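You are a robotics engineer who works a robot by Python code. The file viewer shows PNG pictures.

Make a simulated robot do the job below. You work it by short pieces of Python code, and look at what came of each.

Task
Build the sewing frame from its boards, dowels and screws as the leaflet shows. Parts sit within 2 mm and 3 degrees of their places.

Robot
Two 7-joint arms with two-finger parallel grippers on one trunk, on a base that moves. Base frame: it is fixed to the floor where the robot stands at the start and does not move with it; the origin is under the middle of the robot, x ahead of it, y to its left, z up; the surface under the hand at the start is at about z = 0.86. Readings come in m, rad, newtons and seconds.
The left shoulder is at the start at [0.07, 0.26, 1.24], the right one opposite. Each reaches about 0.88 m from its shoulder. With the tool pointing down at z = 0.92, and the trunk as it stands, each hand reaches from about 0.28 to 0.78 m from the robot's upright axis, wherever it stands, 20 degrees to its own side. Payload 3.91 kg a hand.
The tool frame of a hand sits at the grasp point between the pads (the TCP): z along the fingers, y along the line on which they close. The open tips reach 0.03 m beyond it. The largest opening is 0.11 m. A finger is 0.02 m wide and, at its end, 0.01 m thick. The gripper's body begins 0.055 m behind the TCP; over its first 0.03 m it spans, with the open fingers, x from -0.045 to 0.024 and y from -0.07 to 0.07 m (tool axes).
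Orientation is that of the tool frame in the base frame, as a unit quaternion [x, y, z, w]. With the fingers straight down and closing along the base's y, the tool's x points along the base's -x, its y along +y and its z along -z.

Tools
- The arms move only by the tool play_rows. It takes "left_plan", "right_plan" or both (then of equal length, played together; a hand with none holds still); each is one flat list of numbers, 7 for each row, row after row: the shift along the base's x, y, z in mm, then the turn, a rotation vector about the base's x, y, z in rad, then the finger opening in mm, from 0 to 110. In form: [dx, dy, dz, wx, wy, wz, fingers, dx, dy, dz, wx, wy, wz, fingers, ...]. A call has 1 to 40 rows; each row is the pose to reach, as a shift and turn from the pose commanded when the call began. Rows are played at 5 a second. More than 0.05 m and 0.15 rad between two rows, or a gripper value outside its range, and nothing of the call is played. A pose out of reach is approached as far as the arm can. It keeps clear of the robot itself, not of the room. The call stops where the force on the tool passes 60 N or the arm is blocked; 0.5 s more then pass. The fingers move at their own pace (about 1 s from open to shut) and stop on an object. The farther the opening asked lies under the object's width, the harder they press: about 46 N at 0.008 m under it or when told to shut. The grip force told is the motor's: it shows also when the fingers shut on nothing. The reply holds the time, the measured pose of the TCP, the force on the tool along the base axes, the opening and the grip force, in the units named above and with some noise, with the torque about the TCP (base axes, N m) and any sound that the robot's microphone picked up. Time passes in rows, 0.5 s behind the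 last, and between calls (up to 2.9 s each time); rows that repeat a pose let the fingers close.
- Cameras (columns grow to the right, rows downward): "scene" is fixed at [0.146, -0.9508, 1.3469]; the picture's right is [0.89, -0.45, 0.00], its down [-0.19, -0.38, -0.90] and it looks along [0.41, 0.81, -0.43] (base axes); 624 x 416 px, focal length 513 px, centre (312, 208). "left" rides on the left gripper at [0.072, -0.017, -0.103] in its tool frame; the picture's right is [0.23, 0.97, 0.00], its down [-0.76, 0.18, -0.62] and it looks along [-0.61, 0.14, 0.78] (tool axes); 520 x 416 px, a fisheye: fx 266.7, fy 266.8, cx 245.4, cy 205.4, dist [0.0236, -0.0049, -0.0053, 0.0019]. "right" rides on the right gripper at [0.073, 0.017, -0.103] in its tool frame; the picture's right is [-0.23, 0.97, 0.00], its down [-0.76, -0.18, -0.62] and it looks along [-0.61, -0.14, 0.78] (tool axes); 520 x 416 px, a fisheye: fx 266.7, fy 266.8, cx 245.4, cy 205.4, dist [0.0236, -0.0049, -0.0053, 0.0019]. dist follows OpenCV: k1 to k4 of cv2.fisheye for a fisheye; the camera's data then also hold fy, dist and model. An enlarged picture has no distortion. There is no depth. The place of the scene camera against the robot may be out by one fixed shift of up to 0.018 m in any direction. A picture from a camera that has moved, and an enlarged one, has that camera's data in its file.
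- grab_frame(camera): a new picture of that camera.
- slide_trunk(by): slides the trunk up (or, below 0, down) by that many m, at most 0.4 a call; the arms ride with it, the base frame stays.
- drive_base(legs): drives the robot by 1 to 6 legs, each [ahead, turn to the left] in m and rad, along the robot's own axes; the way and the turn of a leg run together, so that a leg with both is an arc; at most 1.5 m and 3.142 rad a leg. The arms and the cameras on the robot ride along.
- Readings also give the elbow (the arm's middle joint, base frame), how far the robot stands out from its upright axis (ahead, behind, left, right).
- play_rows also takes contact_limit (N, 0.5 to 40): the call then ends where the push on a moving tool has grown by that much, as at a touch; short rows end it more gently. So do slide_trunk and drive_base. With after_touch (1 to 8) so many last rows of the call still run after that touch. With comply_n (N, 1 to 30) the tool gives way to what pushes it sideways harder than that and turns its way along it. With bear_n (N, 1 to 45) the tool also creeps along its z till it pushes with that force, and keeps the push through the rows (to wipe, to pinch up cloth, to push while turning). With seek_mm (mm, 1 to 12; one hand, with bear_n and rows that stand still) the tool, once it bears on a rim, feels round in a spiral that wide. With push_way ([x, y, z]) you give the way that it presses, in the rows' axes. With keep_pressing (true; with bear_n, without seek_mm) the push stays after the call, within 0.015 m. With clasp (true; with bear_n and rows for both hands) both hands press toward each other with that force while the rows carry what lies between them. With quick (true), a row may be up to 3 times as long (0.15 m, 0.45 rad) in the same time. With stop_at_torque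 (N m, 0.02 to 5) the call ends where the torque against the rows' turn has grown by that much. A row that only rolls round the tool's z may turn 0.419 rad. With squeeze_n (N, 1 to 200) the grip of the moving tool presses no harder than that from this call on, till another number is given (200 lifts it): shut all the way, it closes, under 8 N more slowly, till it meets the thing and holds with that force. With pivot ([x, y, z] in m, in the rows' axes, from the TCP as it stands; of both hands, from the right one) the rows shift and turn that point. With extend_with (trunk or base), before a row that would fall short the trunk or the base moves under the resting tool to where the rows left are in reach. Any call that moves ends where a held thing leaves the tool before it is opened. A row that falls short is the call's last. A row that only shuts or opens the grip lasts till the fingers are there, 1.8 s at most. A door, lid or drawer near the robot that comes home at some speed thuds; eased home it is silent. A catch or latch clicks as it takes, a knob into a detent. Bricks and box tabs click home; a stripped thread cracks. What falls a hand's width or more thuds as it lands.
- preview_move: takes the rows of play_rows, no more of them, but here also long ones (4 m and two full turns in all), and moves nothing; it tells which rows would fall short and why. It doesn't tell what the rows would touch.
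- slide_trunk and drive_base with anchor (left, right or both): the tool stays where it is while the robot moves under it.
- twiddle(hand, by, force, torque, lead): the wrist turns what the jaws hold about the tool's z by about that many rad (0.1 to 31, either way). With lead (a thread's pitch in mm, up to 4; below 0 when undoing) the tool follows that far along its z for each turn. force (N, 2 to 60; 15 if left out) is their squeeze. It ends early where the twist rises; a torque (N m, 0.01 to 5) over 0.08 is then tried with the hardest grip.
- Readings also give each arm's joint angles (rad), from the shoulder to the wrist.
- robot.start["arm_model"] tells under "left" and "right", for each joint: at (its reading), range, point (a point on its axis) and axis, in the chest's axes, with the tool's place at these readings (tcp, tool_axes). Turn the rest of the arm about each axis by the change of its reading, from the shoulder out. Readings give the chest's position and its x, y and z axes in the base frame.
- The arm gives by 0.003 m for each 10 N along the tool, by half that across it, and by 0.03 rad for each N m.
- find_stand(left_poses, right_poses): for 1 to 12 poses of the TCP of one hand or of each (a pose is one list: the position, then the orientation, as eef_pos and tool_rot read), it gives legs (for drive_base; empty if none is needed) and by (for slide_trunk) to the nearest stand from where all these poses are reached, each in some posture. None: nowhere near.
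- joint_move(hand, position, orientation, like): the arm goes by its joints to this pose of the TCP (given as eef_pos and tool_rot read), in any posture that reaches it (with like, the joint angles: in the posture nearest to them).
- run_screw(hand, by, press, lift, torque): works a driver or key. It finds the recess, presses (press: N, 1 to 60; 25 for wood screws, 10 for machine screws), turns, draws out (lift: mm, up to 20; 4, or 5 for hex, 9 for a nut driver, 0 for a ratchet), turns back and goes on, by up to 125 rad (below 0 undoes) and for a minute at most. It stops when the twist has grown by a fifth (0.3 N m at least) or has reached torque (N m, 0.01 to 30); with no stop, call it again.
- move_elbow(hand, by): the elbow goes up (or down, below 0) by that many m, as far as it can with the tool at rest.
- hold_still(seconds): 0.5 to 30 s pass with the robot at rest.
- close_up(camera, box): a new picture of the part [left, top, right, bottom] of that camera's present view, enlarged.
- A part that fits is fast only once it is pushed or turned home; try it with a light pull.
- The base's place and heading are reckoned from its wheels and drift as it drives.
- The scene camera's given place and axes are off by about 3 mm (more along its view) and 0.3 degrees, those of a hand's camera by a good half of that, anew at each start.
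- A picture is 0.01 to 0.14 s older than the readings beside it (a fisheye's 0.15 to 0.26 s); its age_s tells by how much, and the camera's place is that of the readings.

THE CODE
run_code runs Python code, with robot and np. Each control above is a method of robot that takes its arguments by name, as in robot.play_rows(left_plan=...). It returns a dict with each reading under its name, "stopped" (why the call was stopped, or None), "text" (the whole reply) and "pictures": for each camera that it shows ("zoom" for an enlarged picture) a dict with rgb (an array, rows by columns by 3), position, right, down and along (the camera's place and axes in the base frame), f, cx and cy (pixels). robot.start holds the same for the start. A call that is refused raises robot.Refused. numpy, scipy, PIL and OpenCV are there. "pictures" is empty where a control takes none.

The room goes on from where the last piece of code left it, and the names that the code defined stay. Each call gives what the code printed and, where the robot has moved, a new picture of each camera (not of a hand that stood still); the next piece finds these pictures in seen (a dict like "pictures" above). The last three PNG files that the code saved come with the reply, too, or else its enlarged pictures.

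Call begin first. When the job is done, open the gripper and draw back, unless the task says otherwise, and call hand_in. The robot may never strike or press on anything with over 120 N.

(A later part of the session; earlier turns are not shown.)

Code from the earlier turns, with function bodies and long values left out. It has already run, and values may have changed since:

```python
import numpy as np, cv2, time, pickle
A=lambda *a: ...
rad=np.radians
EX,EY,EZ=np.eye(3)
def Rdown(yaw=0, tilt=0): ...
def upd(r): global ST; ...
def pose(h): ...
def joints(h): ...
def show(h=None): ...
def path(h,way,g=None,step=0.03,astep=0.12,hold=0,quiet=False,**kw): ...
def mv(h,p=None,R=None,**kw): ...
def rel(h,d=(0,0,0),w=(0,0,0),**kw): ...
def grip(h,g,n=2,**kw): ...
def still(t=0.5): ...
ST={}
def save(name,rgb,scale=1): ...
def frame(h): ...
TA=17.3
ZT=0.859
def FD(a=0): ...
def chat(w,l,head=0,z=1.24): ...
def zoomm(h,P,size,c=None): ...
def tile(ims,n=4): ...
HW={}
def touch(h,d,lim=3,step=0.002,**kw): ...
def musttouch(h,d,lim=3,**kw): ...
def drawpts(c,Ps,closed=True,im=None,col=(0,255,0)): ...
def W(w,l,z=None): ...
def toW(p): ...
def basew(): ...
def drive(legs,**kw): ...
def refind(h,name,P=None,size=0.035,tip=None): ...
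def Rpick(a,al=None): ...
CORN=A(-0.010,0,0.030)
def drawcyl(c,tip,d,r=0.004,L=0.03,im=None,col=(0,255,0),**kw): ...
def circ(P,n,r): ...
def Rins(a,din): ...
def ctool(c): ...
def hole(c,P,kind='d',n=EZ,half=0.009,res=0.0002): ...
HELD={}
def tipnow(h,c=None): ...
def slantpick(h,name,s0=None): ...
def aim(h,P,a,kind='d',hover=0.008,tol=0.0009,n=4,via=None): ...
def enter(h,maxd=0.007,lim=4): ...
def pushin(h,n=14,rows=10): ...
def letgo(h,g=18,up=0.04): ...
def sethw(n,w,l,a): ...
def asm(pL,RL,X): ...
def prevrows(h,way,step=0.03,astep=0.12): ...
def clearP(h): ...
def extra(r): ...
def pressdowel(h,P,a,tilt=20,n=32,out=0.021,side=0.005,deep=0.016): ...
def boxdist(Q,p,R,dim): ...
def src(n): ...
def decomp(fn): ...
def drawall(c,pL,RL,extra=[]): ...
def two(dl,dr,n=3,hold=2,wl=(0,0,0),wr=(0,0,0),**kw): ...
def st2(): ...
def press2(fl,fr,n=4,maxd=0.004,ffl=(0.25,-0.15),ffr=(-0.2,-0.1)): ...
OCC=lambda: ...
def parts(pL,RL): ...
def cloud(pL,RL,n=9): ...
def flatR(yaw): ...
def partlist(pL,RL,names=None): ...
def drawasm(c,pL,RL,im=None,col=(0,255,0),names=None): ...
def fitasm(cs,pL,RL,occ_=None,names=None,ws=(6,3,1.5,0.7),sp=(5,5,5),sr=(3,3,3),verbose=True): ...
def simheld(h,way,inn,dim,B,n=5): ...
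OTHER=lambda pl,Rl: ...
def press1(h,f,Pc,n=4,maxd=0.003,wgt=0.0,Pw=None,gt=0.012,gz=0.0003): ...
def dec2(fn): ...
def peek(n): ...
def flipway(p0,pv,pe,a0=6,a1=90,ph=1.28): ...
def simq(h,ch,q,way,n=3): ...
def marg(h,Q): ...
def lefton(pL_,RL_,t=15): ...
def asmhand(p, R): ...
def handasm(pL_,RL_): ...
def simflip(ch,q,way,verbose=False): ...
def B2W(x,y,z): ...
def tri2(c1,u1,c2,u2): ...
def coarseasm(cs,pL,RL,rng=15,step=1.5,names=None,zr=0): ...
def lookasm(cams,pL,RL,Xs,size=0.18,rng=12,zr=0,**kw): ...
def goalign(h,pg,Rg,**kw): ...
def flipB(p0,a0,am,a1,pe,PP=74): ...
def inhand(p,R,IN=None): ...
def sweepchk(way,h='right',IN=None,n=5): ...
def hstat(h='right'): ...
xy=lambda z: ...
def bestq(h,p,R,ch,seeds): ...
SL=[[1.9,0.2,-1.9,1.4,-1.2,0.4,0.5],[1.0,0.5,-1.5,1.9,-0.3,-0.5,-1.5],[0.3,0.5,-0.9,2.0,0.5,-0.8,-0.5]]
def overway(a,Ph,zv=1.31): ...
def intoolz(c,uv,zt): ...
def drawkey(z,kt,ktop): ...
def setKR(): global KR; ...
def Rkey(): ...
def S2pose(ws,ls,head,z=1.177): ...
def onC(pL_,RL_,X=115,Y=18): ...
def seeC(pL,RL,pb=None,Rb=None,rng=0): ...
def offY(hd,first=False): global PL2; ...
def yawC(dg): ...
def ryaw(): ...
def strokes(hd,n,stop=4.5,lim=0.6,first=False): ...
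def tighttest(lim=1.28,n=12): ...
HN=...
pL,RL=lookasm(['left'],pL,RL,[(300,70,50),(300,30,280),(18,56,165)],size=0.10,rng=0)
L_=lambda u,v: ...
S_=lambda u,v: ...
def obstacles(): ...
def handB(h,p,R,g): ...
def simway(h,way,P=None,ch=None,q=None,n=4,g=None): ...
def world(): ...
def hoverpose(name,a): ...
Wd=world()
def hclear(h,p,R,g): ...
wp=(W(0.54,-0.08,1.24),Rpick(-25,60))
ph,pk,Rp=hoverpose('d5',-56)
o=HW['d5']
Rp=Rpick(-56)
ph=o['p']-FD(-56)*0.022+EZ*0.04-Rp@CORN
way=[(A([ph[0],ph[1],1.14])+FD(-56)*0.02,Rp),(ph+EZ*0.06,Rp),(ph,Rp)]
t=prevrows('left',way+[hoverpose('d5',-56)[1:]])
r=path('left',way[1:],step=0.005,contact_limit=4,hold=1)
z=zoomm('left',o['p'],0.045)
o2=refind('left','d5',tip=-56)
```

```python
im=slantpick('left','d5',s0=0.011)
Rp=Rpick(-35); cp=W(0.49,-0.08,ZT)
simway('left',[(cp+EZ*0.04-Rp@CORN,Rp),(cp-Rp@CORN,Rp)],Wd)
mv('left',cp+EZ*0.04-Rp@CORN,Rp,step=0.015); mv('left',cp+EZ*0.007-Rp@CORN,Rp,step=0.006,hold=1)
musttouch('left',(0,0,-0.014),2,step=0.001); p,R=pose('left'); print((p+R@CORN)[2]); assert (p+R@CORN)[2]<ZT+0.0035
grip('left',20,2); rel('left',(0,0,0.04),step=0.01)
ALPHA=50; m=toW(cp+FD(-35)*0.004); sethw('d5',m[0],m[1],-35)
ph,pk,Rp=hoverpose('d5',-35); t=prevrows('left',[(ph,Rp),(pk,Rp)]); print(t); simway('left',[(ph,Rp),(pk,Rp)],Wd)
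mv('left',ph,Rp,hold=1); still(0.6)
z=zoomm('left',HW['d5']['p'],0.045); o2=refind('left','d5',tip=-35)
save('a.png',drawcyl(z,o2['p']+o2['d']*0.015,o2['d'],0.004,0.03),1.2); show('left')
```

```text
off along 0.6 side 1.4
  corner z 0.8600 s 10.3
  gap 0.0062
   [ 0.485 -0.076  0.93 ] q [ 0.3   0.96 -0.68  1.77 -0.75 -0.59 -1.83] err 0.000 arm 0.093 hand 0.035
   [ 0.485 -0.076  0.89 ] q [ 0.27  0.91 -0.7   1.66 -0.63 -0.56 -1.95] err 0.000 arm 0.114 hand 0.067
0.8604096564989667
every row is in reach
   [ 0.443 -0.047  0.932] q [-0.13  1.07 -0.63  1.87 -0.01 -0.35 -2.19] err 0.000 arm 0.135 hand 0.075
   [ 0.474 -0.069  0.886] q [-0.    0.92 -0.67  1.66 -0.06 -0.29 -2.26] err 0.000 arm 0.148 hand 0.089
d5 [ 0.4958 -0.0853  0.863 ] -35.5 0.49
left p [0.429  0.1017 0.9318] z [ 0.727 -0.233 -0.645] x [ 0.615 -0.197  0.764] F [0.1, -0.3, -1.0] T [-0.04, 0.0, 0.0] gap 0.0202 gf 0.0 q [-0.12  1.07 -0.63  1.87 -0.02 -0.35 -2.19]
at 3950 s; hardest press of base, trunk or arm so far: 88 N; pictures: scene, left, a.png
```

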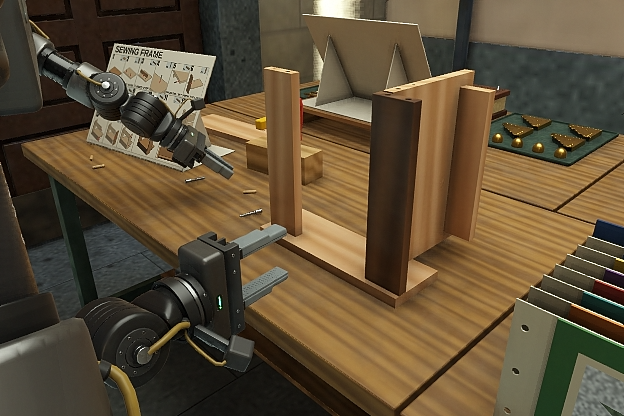

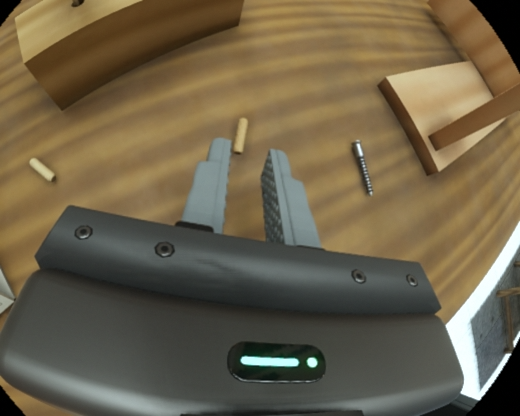

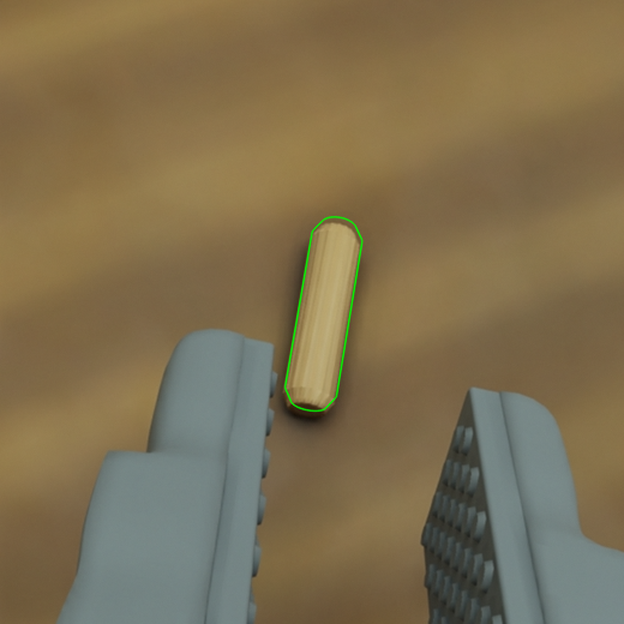

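```python
import time
for n in ['slantpick','overway','aim','enter','pushin','letgo','pressdowel']:
    try: peek(n)
    except Exception as e: print(n,e)
```

```text
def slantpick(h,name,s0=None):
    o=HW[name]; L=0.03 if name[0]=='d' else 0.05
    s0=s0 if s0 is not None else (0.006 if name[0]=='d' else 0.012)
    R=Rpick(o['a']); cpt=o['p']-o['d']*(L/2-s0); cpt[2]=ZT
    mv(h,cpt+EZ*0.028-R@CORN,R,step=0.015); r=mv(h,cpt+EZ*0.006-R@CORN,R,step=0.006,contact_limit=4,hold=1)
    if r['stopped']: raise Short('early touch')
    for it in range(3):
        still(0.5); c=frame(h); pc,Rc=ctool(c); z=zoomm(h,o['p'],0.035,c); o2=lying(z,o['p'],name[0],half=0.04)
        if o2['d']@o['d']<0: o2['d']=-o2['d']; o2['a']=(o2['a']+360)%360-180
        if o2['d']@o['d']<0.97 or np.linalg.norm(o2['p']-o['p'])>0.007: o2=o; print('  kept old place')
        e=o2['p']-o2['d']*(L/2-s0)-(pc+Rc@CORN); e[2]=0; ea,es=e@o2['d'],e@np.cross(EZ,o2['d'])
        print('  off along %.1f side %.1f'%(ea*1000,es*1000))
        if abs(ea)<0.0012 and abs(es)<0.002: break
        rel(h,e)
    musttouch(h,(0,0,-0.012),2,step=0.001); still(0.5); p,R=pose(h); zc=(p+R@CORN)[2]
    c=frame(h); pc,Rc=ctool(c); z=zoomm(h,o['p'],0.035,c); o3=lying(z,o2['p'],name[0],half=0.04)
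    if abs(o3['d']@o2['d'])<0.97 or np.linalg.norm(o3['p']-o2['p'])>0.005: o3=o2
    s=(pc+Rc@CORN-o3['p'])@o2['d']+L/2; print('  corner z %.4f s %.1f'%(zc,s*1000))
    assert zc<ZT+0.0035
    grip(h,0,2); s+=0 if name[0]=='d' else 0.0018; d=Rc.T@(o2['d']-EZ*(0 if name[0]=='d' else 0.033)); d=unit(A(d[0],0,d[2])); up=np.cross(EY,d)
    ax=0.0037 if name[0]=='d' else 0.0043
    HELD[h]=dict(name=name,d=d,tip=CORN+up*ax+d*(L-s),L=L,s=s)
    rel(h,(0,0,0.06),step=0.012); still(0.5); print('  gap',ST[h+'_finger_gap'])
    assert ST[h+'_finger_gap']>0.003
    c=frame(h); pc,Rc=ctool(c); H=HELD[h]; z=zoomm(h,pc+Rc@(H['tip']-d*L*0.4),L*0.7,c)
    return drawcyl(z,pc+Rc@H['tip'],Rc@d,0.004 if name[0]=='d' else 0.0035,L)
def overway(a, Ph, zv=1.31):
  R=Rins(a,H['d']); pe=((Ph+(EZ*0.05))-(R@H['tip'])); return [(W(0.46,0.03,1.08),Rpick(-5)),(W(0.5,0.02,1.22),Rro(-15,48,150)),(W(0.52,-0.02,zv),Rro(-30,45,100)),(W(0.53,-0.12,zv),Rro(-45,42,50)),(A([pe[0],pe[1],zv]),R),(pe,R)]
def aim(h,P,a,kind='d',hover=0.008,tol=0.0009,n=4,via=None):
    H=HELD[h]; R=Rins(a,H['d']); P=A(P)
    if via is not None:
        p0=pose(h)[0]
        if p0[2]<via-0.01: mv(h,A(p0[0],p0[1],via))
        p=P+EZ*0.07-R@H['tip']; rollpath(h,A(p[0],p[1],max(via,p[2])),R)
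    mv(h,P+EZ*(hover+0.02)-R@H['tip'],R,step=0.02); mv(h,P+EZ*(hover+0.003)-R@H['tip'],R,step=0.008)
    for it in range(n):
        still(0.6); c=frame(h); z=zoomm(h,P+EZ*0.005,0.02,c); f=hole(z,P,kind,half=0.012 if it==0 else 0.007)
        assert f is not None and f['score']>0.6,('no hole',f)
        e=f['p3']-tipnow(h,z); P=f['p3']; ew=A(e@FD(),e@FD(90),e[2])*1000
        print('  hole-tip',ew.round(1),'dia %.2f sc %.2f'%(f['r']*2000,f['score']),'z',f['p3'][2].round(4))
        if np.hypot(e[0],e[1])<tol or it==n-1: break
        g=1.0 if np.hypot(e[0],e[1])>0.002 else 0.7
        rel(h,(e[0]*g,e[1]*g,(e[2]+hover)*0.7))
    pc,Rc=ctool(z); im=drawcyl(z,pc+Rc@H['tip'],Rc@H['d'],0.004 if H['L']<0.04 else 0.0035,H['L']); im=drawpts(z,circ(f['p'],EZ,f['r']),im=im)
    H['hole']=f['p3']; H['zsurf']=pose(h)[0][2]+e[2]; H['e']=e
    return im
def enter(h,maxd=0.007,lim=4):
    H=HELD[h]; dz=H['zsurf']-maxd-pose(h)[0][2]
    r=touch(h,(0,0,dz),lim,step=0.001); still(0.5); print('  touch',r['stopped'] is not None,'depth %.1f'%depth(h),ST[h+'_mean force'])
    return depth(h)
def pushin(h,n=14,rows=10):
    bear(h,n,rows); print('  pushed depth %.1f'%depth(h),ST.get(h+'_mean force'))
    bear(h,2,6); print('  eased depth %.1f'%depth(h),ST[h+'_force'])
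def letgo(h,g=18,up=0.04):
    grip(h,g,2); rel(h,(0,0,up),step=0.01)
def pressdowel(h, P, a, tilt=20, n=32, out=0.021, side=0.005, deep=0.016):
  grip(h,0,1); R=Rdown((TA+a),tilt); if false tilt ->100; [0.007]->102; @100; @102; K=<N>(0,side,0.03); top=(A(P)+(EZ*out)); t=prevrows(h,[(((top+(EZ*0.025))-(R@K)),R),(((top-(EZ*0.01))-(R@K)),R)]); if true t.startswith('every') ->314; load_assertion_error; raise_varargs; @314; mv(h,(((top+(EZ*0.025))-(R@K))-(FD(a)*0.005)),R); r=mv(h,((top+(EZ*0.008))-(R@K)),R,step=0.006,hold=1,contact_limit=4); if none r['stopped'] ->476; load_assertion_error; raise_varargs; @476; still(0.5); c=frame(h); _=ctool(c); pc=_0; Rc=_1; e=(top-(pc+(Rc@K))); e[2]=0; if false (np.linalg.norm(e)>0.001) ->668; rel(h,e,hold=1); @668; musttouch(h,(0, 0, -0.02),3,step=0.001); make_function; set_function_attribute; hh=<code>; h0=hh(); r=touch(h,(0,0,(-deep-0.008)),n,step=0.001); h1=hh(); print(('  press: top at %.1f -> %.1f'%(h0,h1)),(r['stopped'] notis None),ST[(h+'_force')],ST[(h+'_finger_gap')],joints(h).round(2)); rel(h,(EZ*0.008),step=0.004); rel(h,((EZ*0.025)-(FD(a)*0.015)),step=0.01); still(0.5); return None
at 3950 s; hardest press of base, trunk or arm so far: 88 N; pictures: none, as the robot has not moved
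```

```python
im=slantpick('left','d5'); save('a',im); print(HELD['left']); print(joints('left').round(2)); print(HN); print(pL,RL)
```

```text
off along 1.0 side 1.3
  corner z 0.8601 s 4.8
  gap 0.0059
Traceback (most recent call last):
  File "code387", line 1, in <module>
    im=slantpick('left','d5'); save('a',im); print(HELD['left']); print(joints('left').round(2)); print(HN); print(pL,RL)
                               ~~~~^^^^^^^^
ValueError: unknown file extension:
at 3959 s; hardest press of base, trunk or arm so far: 88 N; pictures: scene, left, 4291_zoom.png, 4295_zoom.png, 4300_zoom.png
```

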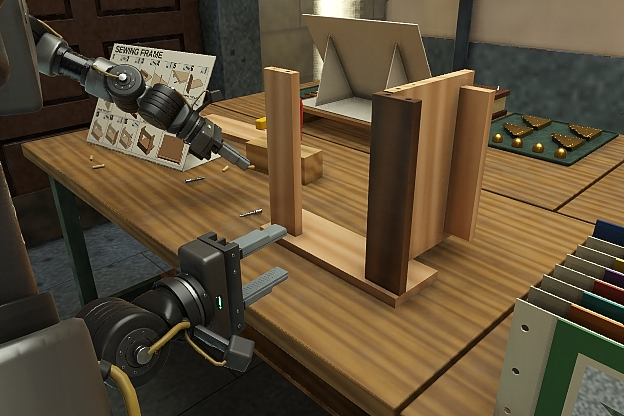

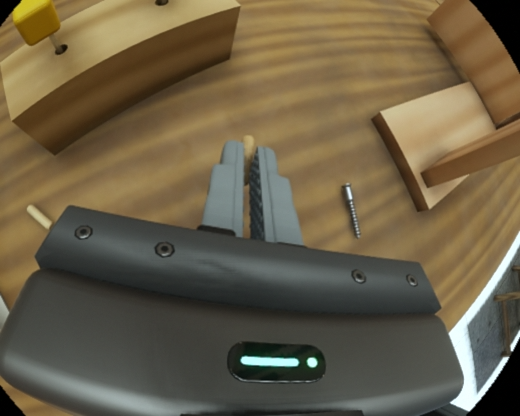

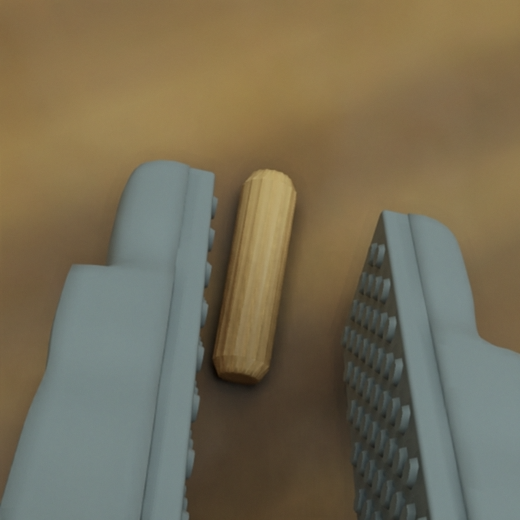

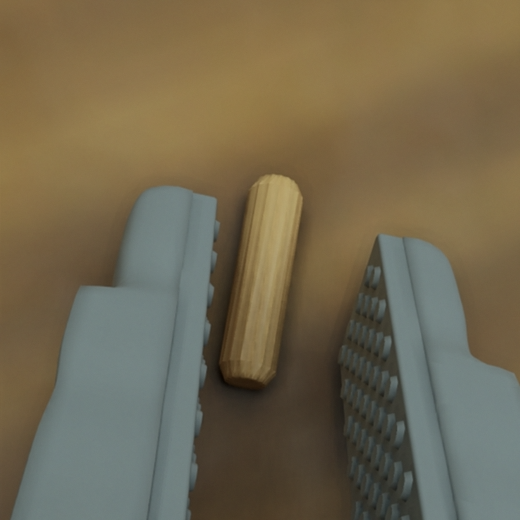

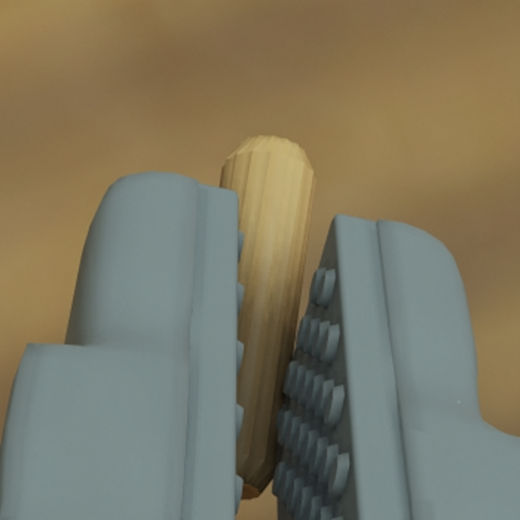

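```python
save('a.png',im); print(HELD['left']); print(joints('left').round(2)); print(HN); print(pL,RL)
H=HELD['left']
for k,v in HN.items():
    try:
        P=asm(pL,RL,(318,v[0],v[1])) if len(v)==2 else asm(pL,RL,v)
        print(k,toW(P).round(4))
    except Exception as e: print(k,e)
print(basew())
peek('simway'); peek('prevrows'); peek('path'); peek('rollpath'); peek('world')
```

```text
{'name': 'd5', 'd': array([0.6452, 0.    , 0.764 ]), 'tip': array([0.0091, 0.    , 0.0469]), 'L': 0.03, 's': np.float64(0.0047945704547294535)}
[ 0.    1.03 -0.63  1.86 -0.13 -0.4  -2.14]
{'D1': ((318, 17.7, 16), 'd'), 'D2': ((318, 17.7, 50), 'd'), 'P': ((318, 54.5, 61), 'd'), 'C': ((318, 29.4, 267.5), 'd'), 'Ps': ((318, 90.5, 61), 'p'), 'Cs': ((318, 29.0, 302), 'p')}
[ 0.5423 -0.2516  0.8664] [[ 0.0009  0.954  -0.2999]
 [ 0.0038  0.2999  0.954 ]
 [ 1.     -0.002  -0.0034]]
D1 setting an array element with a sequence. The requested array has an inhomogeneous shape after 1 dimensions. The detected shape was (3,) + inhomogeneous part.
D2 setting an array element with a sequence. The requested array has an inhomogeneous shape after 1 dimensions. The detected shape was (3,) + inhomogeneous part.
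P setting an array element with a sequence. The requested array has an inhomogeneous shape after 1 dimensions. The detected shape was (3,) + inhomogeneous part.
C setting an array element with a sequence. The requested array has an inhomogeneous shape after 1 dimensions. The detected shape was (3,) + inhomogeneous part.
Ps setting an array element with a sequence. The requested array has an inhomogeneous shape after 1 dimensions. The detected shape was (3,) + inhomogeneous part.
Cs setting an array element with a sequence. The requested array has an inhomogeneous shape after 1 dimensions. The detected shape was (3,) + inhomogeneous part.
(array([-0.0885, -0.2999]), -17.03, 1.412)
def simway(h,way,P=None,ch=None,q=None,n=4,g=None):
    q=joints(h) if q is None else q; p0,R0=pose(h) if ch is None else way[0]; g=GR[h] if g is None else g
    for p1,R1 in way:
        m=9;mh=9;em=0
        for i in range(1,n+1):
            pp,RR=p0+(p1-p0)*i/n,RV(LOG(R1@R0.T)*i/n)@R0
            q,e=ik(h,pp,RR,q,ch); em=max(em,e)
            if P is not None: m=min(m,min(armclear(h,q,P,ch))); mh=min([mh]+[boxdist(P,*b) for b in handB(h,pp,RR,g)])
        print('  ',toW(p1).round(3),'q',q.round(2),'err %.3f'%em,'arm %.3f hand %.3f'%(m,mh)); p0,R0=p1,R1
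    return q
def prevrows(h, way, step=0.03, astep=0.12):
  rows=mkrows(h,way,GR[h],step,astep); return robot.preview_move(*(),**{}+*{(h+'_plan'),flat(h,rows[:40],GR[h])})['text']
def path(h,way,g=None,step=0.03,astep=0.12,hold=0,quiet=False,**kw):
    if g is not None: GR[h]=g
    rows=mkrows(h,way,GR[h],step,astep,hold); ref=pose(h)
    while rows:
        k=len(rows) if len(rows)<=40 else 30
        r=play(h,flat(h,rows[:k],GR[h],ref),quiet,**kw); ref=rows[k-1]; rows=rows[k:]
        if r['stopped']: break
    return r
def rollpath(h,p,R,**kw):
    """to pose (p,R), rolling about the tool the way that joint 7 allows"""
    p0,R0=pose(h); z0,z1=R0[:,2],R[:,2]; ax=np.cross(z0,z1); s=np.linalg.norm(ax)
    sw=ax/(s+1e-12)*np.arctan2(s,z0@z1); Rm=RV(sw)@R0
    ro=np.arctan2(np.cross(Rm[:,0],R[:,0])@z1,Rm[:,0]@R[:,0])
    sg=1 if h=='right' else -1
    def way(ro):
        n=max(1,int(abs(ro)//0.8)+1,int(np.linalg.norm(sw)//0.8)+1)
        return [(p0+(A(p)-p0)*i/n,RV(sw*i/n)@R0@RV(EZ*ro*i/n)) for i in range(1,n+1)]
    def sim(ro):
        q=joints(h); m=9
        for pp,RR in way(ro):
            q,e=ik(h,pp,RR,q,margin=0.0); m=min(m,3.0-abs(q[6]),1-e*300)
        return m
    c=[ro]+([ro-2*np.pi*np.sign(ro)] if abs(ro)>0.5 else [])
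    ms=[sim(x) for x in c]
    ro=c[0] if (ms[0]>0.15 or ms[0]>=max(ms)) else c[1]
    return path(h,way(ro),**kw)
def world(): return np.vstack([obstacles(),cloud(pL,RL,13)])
at 3959 s; hardest press of base, trunk or arm so far: 88 N; pictures: a.png
```

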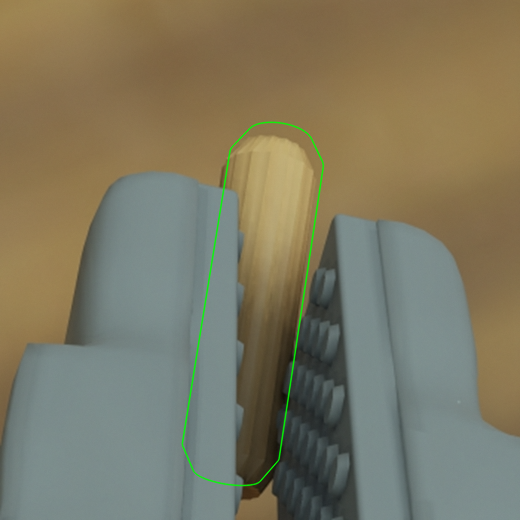

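```python
HM={'D1':(318,17.7,15.7),'D2':(318,17.6,49.7),'P':(318,54.9,61.0),'C':(318,29.55,267.8),'Ps':(318,90.9,61),'Cs':(318,29.06,302)}
for k,v in HM.items(): print(k,toW(asm(pL,RL,v)).round(4))
Wd=world()
Ph=asm(pL,RL,HM['D1'])
for a in (-60,-75):
    print(a); simway('left',overway(a,Ph),Wd)
```

```text
D1 [ 0.4065 -0.5685  1.176 ]
D2 [ 0.4065 -0.5345  1.1759]
P [ 0.4438 -0.5232  1.1757]
C [ 0.4188 -0.3164  1.1751]
Ps [ 0.4798 -0.5233  1.1757]
Cs [ 0.4184 -0.2822  1.175 ]
-60
   [0.46 0.03 1.08] q [-0.23  1.43 -0.46  2.26  0.   -0.91 -1.57] err 0.000 arm 0.174 hand 0.090
   [0.5  0.02 1.22] q [ 0.07  1.57 -0.09  2.3  -0.88 -0.55 -0.49] err 0.000 arm 0.222 hand 0.140
   [ 0.52 -0.02  1.31] q [ 0.98  1.32 -0.43  2.17 -1.44 -0.19  0.31] err 0.000 arm 0.260 hand 0.188
   [ 0.53 -0.12  1.31] q [ 1.33  1.12 -0.81  2.09 -1.43 -0.13  1.1 ] err 0.000 arm 0.267 hand 0.190
   [ 0.395 -0.548  1.31 ] q [ 1.69  0.04 -1.31  1.74 -1.38 -0.4   2.46] err 0.000 arm 0.188 hand 0.104
   [ 0.395 -0.548  1.268] q [ 1.61  0.05 -1.36  1.76 -1.33 -0.48  2.43] err 0.000 arm 0.155 hand 0.062
-75
   [0.46 0.03 1.08] q [-0.23  1.43 -0.46  2.26  0.   -0.91 -1.57] err 0.000 arm 0.174 hand 0.090
   [0.5  0.02 1.22] q [ 0.07  1.57 -0.09  2.3  -0.88 -0.55 -0.49] err 0.000 arm 0.222 hand 0.140
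   [ 0.52 -0.02  1.31] q [ 0.98  1.32 -0.43  2.17 -1.44 -0.19  0.31] err 0.000 arm 0.260 hand 0.188
   [ 0.53 -0.12  1.31] q [ 1.33  1.12 -0.81  2.09 -1.43 -0.13  1.1 ] err 0.000 arm 0.267 hand 0.190
   [ 0.401 -0.546  1.31 ] q [ 1.6   0.11 -1.2   1.7  -1.33 -0.29  2.07] err 0.000 arm 0.190 hand 0.104
   [ 0.401 -0.546  1.268] q [ 1.52  0.12 -1.24  1.72 -1.28 -0.36  2.02] err 0.000 arm 0.153 hand 0.062
at 3959 s; hardest press of base, trunk or arm so far: 88 N; pictures: none, as the robot has not moved
```

```python
way=overway(-70,Ph)
print(prevrows('left',way[:4]))
r=path('left',way[:4]); print(r['stopped'],joints('left').round(2))
print(prevrows('left',way[4:]))
```

```text
every row is in reach
None [ 1.39  1.15 -0.92  2.09 -1.36 -0.13  1.09]
every row is in reach
at 3964 s; hardest press of base, trunk or arm so far: 88 N; pictures: scene, left
```

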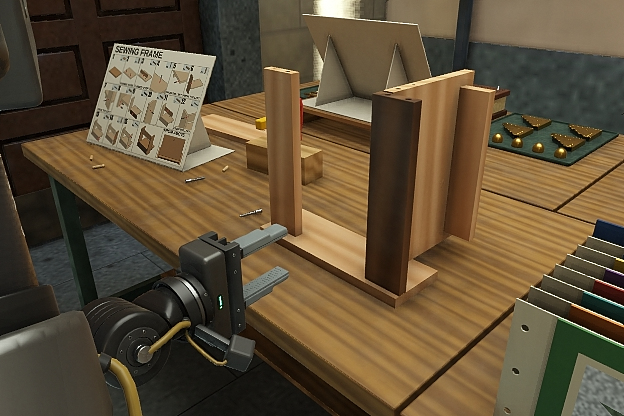

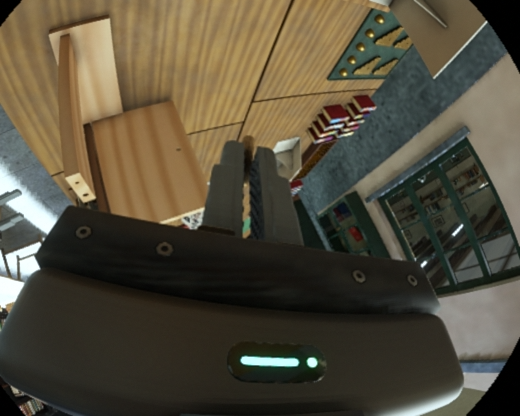

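```python
r=path('left',way[4:]); print(r['stopped'],joints('left').round(2))
im=aim('left',Ph,-70); save('a.png',im); print(joints('left').round(2), toW(H['hole']).round(4))
```

```text
None [ 1.67  0.13 -1.48  1.77 -1.1  -0.34  2.22]
  hole-tip [-6.7 12.5 -4. ] dia 8.58 sc 0.99 z 1.1826
  hole-tip [-0.6  0.7 -6.7] dia 7.80 sc 0.99 z 1.1815
[ 1.6   0.16 -1.51  1.82 -1.08 -0.41  2.2 ] [ 0.4001 -0.5575  1.1815]
at 3971 s; hardest press of base, trunk or arm so far: 88 N; pictures: scene, left, a.png
```

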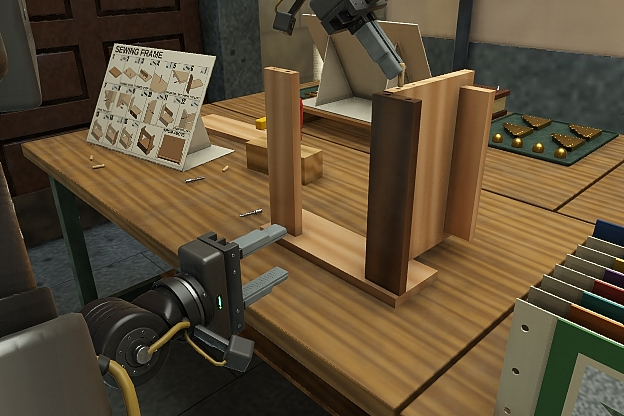

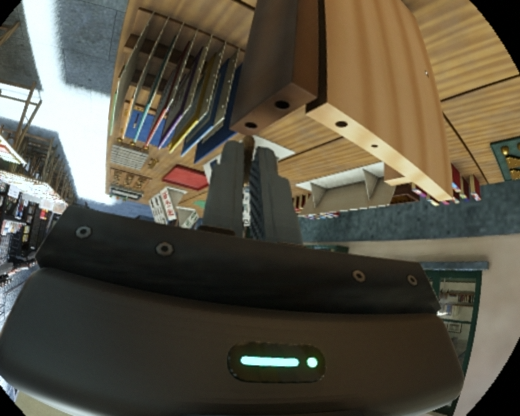

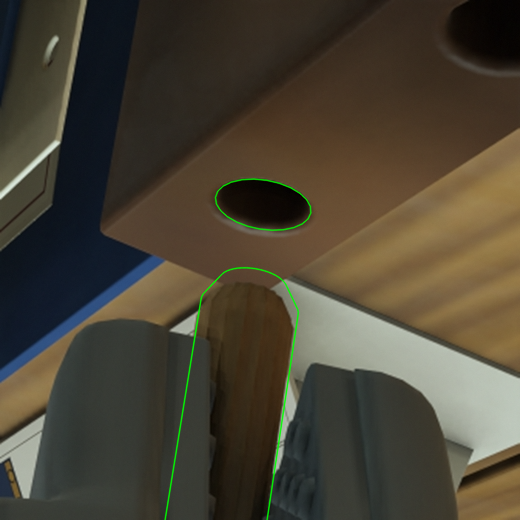

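```python
peek('hole'); peek('tipnow'); peek('depth')
c=frame('left')
for k,kind in (('D1','d'),('D2','d'),('P','d'),('Ps','p')):
    P0=asm(pL,RL,HM[k])+(H['hole']-Ph)
    z=zoomm('left',P0,0.02,c); f=hole(z,P0,kind,half=0.01)
    if f: print(k,toW(f['p']).round(4),toW(f['p3']).round(4),round(f['r']*2000,2),round(f['score'],2))
print(pose('left')[0], ctool(c)[0])
```

```text
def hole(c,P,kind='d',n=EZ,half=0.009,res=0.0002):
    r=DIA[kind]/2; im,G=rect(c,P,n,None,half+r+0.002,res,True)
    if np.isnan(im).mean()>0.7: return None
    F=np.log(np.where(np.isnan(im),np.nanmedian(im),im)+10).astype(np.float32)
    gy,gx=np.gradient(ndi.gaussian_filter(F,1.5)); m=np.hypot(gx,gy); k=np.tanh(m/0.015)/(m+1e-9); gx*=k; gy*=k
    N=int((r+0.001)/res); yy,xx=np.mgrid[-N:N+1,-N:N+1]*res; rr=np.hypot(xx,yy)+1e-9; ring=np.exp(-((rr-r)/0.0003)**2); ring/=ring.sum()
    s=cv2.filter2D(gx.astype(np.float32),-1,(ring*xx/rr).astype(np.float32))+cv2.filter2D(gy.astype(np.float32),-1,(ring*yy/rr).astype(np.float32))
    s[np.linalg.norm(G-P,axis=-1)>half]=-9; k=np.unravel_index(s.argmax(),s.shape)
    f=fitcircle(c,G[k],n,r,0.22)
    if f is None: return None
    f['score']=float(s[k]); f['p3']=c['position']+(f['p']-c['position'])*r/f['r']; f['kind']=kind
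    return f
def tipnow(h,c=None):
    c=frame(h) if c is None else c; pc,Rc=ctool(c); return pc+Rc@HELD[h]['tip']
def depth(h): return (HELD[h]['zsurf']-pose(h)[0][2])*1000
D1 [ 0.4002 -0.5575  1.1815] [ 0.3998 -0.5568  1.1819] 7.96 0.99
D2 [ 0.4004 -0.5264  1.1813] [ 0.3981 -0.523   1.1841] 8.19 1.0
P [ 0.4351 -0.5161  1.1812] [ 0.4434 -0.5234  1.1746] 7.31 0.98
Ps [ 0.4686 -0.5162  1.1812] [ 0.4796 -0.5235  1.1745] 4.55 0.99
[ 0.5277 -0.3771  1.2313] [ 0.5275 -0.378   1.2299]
at 3971 s; hardest press of base, trunk or arm so far: 88 N; pictures: 4319_zoom.png, 4320_zoom.png, 4321_zoom.png
```

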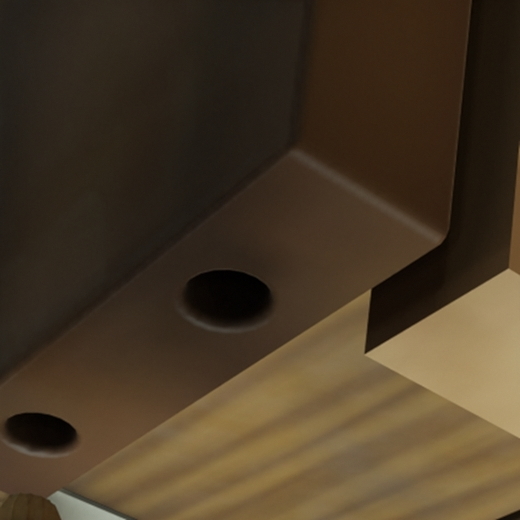

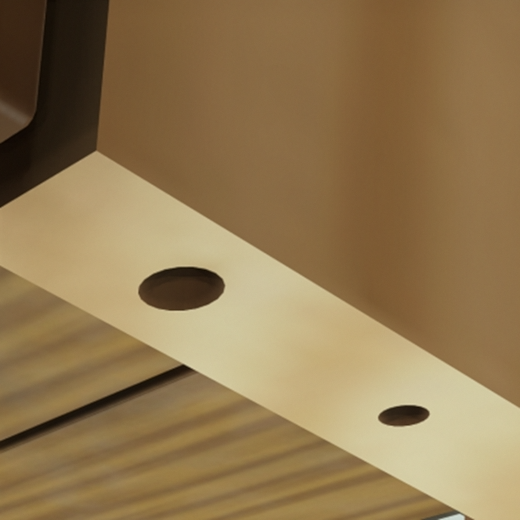

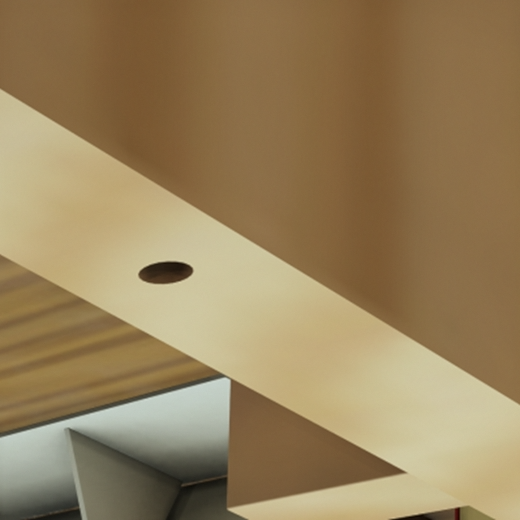

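```python
def aimz(h,P,a,zfix,kind='d',hover=0.008,tol=0.0007,n=5):
    H=HELD[h]; R=Rins(a,H['d']); P=A(P).copy(); P[2]=zfix
    for it in range(n):
        still(0.6); c=frame(h); z=zoomm(h,P+EZ*0.005,0.02,c); f=hole(z,P,kind,half=0.009 if it==0 else 0.006)
        assert f is not None and f['score']>0.6,('no hole',f)
        e=f['p']-tipnow(h,z); P=f['p']; ew=A(e@FD(),e@FD(90),e[2])*1000
        print('  hole-tip',ew.round(1),'dia %.2f sc %.2f'%(f['r']*2000,f['score']),toW(f['p']).round(4))
        if (np.hypot(e[0],e[1])<tol and -e[2]<hover+0.004) or it==n-1: break
        g=1.0 if np.hypot(e[0],e[1])>0.002 else 0.7
        rel(h,(e[0]*g,e[1]*g,(e[2]+hover)*0.7))
    pc,Rc=ctool(z); im=drawcyl(z,pc+Rc@H['tip'],Rc@H['d'],0.004 if H['L']<0.04 else 0.0035,H['L']); im=drawpts(z,circ(f['p'],EZ,f['r']),im=im)
    H['hole']=f['p']; H['zsurf']=pose(h)[0][2]+e[2]; H['e']=e
    return im
im=aimz('left',Ph,-70,1.1746); save('a.png',im)
```

```text
hole-tip [  5.1 -10.3 -13.5] dia 8.57 sc 0.99 [ 0.4057 -0.5684  1.1746]
  hole-tip [  1.3  -1.9 -10.3] dia 9.12 sc 0.99 [ 0.4072 -0.5698  1.1746]
  hole-tip [-0.5  1.2 -9.1] dia 8.65 sc 0.99 [ 0.4055 -0.5688  1.1746]
  hole-tip [ 0.2 -1.3 -8. ] dia 9.10 sc 0.99 [ 0.4071 -0.57    1.1746]
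  hole-tip [ 0.6 -0.3 -7.7] dia 9.22 sc 0.99 [ 0.4071 -0.5693  1.1746]
at 3977 s; hardest press of base, trunk or arm so far: 88 N; pictures: scene, left, a.png
```

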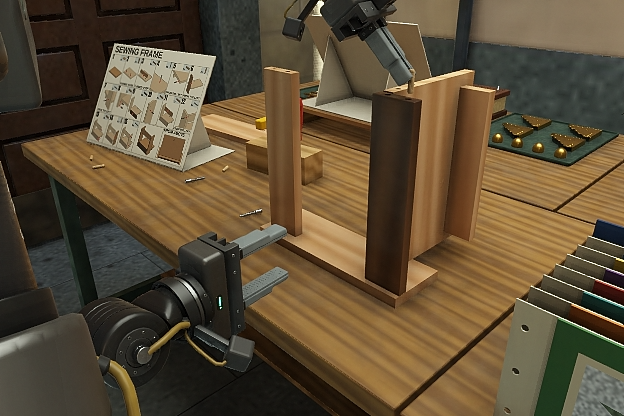

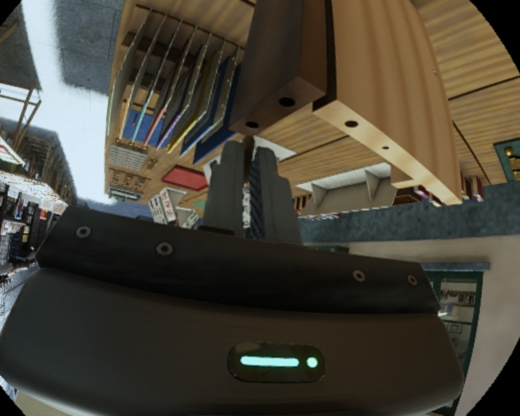

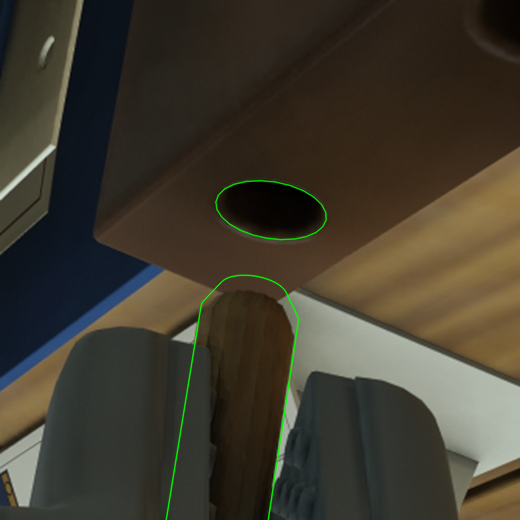

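```python
d=enter('left',0.007,3)
z=zoomm('left',H['hole'],0.025); save('a.png',z['rgb'])
```

```text
touch True depth 2.1 [-1.03, 2.0, -2.0]
at 3980 s; hardest press of base, trunk or arm so far: 88 N; pictures: scene, left, a.png
```

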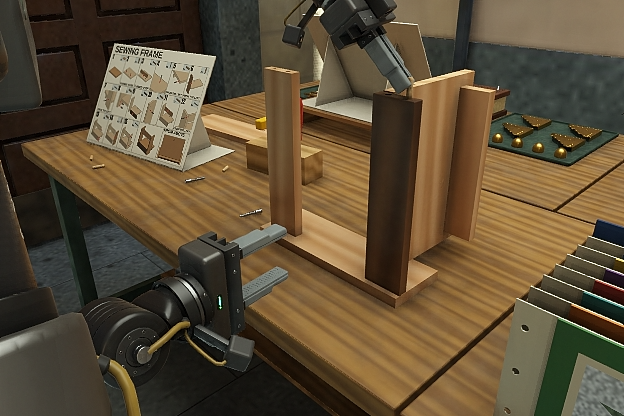

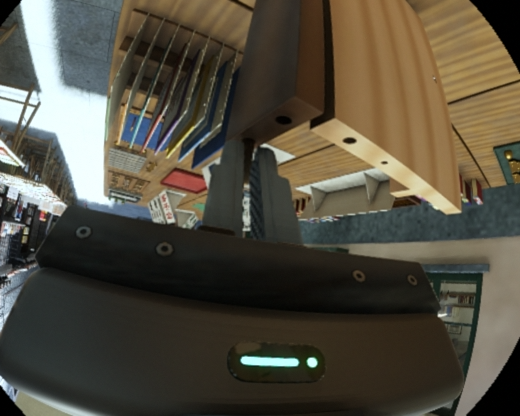

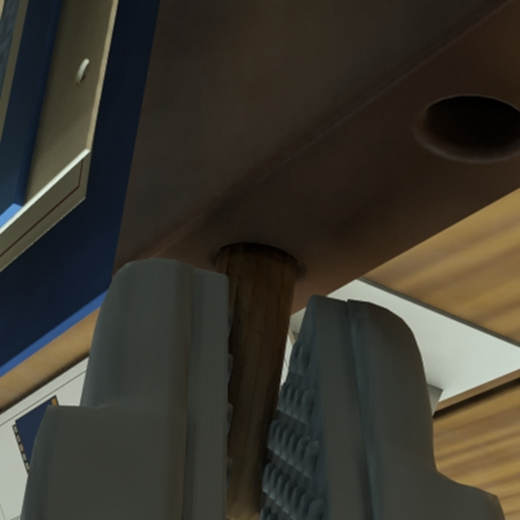

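```python
peek('bear')
pushin('left')
z=zoomm('left',H['hole'],0.025); save('a.png',z['rgb']); print(joints('left').round(2))
```

```text
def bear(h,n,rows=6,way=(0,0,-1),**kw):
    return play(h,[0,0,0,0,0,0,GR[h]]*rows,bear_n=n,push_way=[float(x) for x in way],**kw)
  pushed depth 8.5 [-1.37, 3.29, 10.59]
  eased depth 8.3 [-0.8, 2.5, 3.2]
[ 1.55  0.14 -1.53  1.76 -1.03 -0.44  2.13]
at 3984 s; hardest press of base, trunk or arm so far: 88 N; pictures: scene, left, a.png
```

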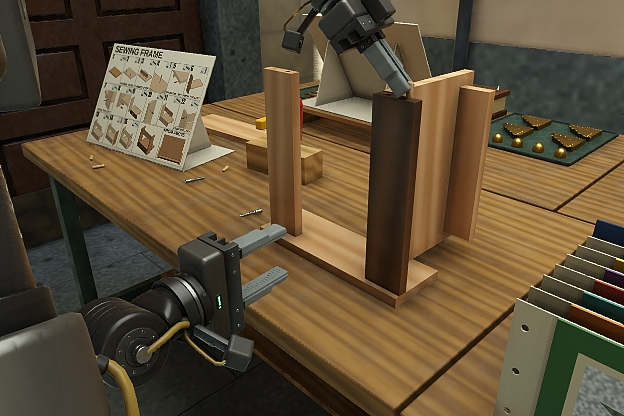

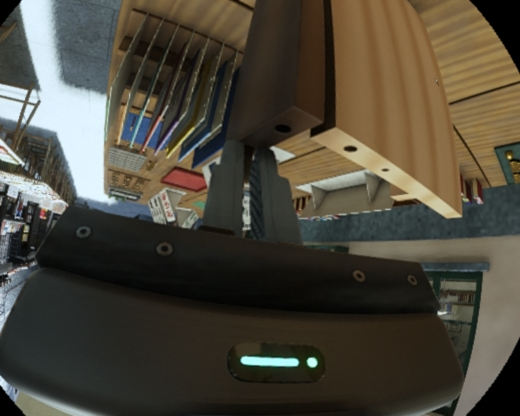

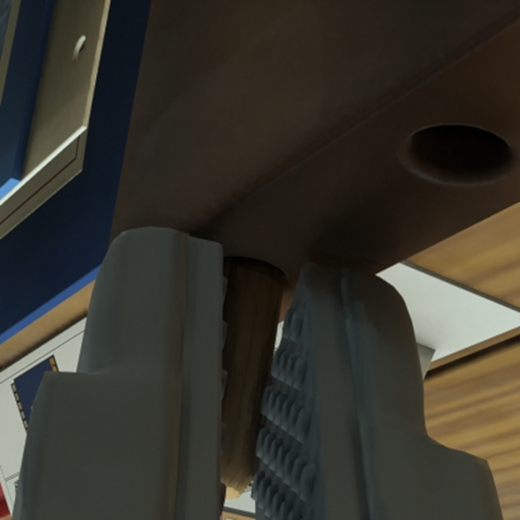

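```python
letgo('left'); still(0.5)
z=zoomm('left',H['hole']+EZ*0.01,0.03); save('a.png',drawcyl(z,H['hole']+EZ*0.022,EZ,0.004,0.022))
PD1=H['hole'].copy()
for a,t in ((-70,20),(-70,30),(-60,25),(-50,25)):
    R=Rdown(TA+a,t); K=A(0,0.005,0.03); top=PD1+EZ*0.021
    print(a,t,prevrows('left',[(top+EZ*0.025-R@K,R),(top-EZ*0.01-R@K,R)])[:150]); simway('left',[(top+EZ*0.025-R@K,R),(top-EZ*0.01-R@K,R)],Wd)
```

```text
-70 20 every row is in reach
   [ 0.399 -0.561  1.249] q [ 1.74 -0.1  -1.52  1.37 -1.34 -0.02  2.13] err 0.000 arm 0.137 hand 0.040
   [ 0.399 -0.561  1.214] q [ 1.68 -0.09 -1.56  1.38 -1.29 -0.07  2.12] err 0.000 arm 0.116 hand 0.006
-70 30 every row is in reach
   [ 0.397 -0.557  1.247] q [ 1.68  0.02 -1.49  1.58 -1.23 -0.2   2.19] err 0.000 arm 0.134 hand 0.039
   [ 0.397 -0.557  1.212] q [ 1.62  0.02 -1.53  1.58 -1.18 -0.26  2.16] err 0.000 arm 0.106 hand 0.004
-60 25 every row is in reach
   [ 0.396 -0.561  1.248] q [ 1.72 -0.07 -1.5   1.49 -1.34 -0.17  2.37] err 0.000 arm 0.136 hand 0.040
   [ 0.396 -0.561  1.213] q [ 1.66 -0.07 -1.54  1.49 -1.3  -0.23  2.36] err 0.000 arm 0.112 hand 0.005
-50 25 every row is in reach
   [ 0.395 -0.563  1.248] q [ 1.73 -0.12 -1.51  1.47 -1.4  -0.22  2.57] err 0.000 arm 0.136 hand 0.040
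   [ 0.395 -0.563  1.213] q [ 1.67 -0.12 -1.55  1.47 -1.36 -0.27  2.56] err 0.000 arm 0.114 hand 0.005
at 3987 s; hardest press of base, trunk or arm so far: 88 N; pictures: scene, left, a.png
```

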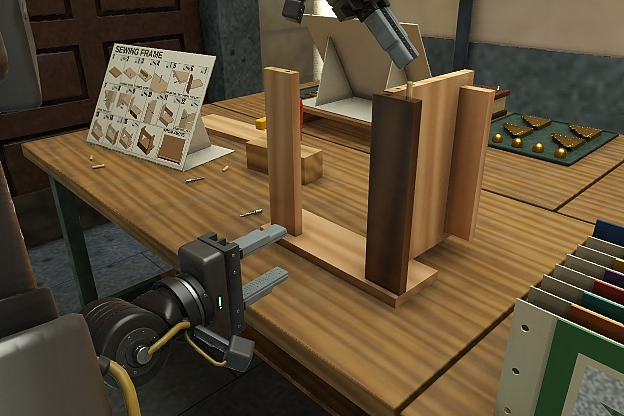

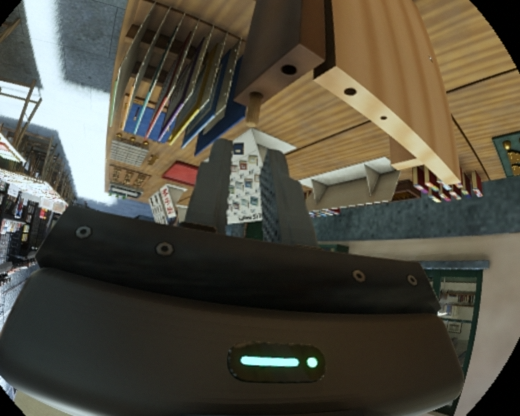

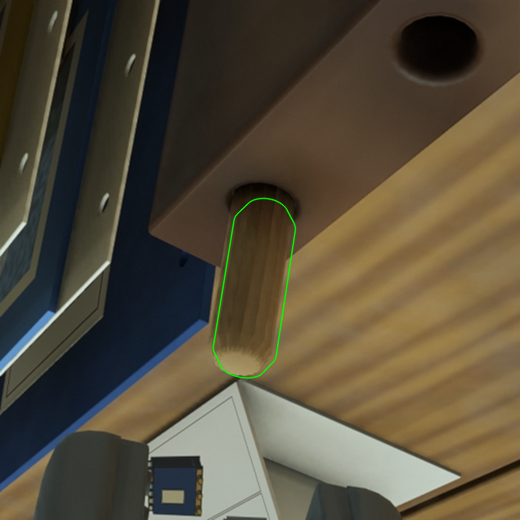

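```python
pressdowel('left',PD1,-70,tilt=25,n=42,out=0.022)
z=zoomm('left',PD1+EZ*0.005,0.03); save('a.png',drawcyl(z,PD1+EZ*0.0115,EZ,0.004,0.0115))
```

```text
Traceback (most recent call last):
  File "code397", line 1, in <module>
    pressdowel('left',PD1,-70,tilt=25,n=42,out=0.022)
    ~~~~~~~~~~^^^^^^^^^^^^^^^^^^^^^^^^^^^^^^^^^^^^^^^
  File "code246", line 9, in pressdowel
    h0=hh(); r=touch(h,(0,0,-deep-0.008),n,step=0.001); h1=hh()
               ~~~~~^^^^^^^^^^^^^^^^^^^^^^^^^^^^^^^^^^
Refused: 42 is not a number from 0.5 to 40
at 3993 s; hardest press of base, trunk or arm so far: 88 N; pictures: scene, left
```

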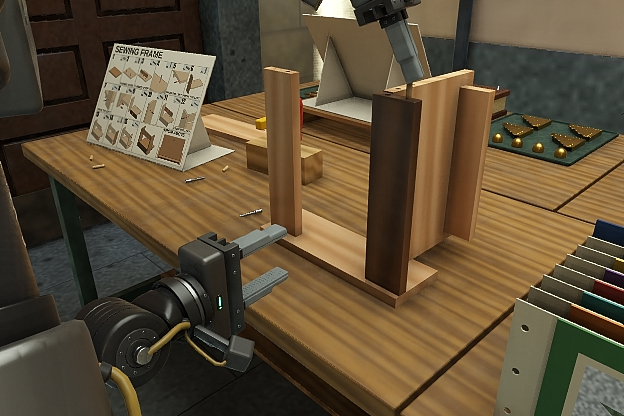

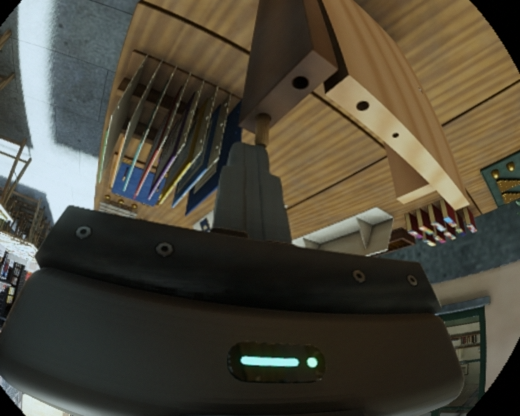

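```python
h='left'; K=A(0,0.005,0.03)
def hh_(P): 
    p,R=pose(h); return ((p+R@K)[2]-P[2])*1000
h0=hh_(PD1); r=touch(h,(0,0,-0.024),38,step=0.001); h1=hh_(PD1)
print(h0,h1,r['stopped'],ST['left_force'],ST['left_finger_gap'],joints(h).round(2))
rel(h,EZ*0.008,step=0.004); rel(h,EZ*0.025-FD(-70)*0.015,step=0.01); still(0.5)
z=zoomm('left',PD1+EZ*0.005,0.03); save('a.png',drawcyl(z,PD1+EZ*0.0115,EZ,0.004,0.0115))
```

```text
28.52674425466395 21.774662616124374 None [3.1, 1.2, 32.7] 0.0 [ 1.69 -0.04 -1.57  1.48 -1.21 -0.15  2.16]
at 4001 s; hardest press of base, trunk or arm so far: 88 N; pictures: scene, left, a.png
```

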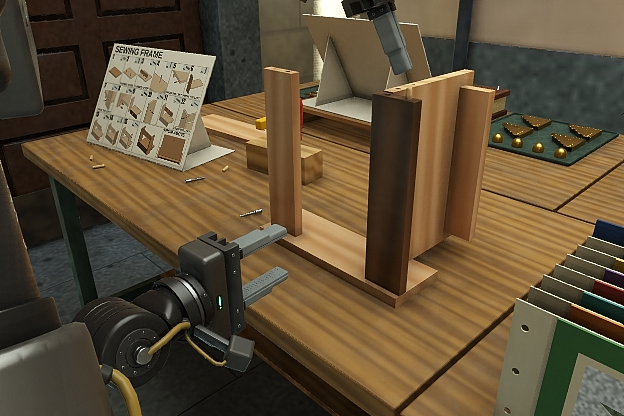

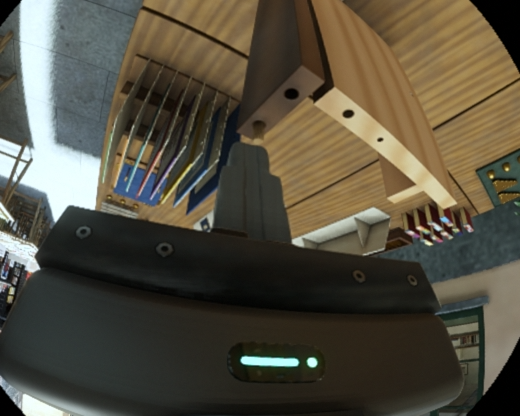

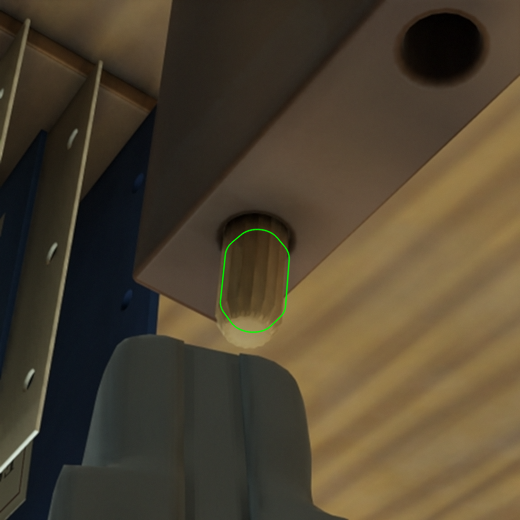

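```python
def pressd(h,P,a,tilt=25,out=0.022,travel=0.034,n=40,side=0.005):
    grip(h,0,1); R=Rdown(TA+a,tilt); K=A(0,side,0.03); top=A(P)+EZ*out
    t=prevrows(h,[(top+EZ*0.025-R@K,R),(top-EZ*0.02-R@K,R)]); assert t.startswith('every'),t
    mv(h,top+EZ*0.025-R@K-FD(a)*0.005,R); r=mv(h,top+EZ*0.010-R@K,R,step=0.006,hold=1,contact_limit=4); assert r['stopped'] is None
    still(0.5); c=frame(h); pc,Rc=ctool(c); e=top-(pc+Rc@K); e[2]=0
    if np.linalg.norm(e)>0.001: rel(h,e,hold=1)
    musttouch(h,(0,0,-0.02),3,step=0.001)
    def hh():
        p,R=pose(h); return ((p+R@K)[2]-P[2])*1000
    h0=hh(); r=touch(h,(0,0,-travel),n,step=0.001); h1=hh()
    print('  press: %.1f -> %.1f'%(h0,h1),r['stopped'] is not None,ST[h+'_force'],joints(h).round(2))
    rel(h,EZ*0.008,step=0.004); rel(h,EZ*0.025-FD(a)*0.015,step=0.01); still(0.5)
    z=zoomm(h,P+EZ*0.005,0.03); return drawcyl(z,P+EZ*0.0115,EZ,0.004,0.0115)
im=pressd('left',PD1,-70,out=0.014,travel=0.03); save('a.png',im)
```

```text
press: 19.5 -> 15.4 True [0.7, 1.2, 5.6] [ 1.69 -0.03 -1.57  1.52 -1.21 -0.15  2.18]
at 4014 s; hardest press of base, trunk or arm so far: 88 N; pictures: scene, left, a.png
```

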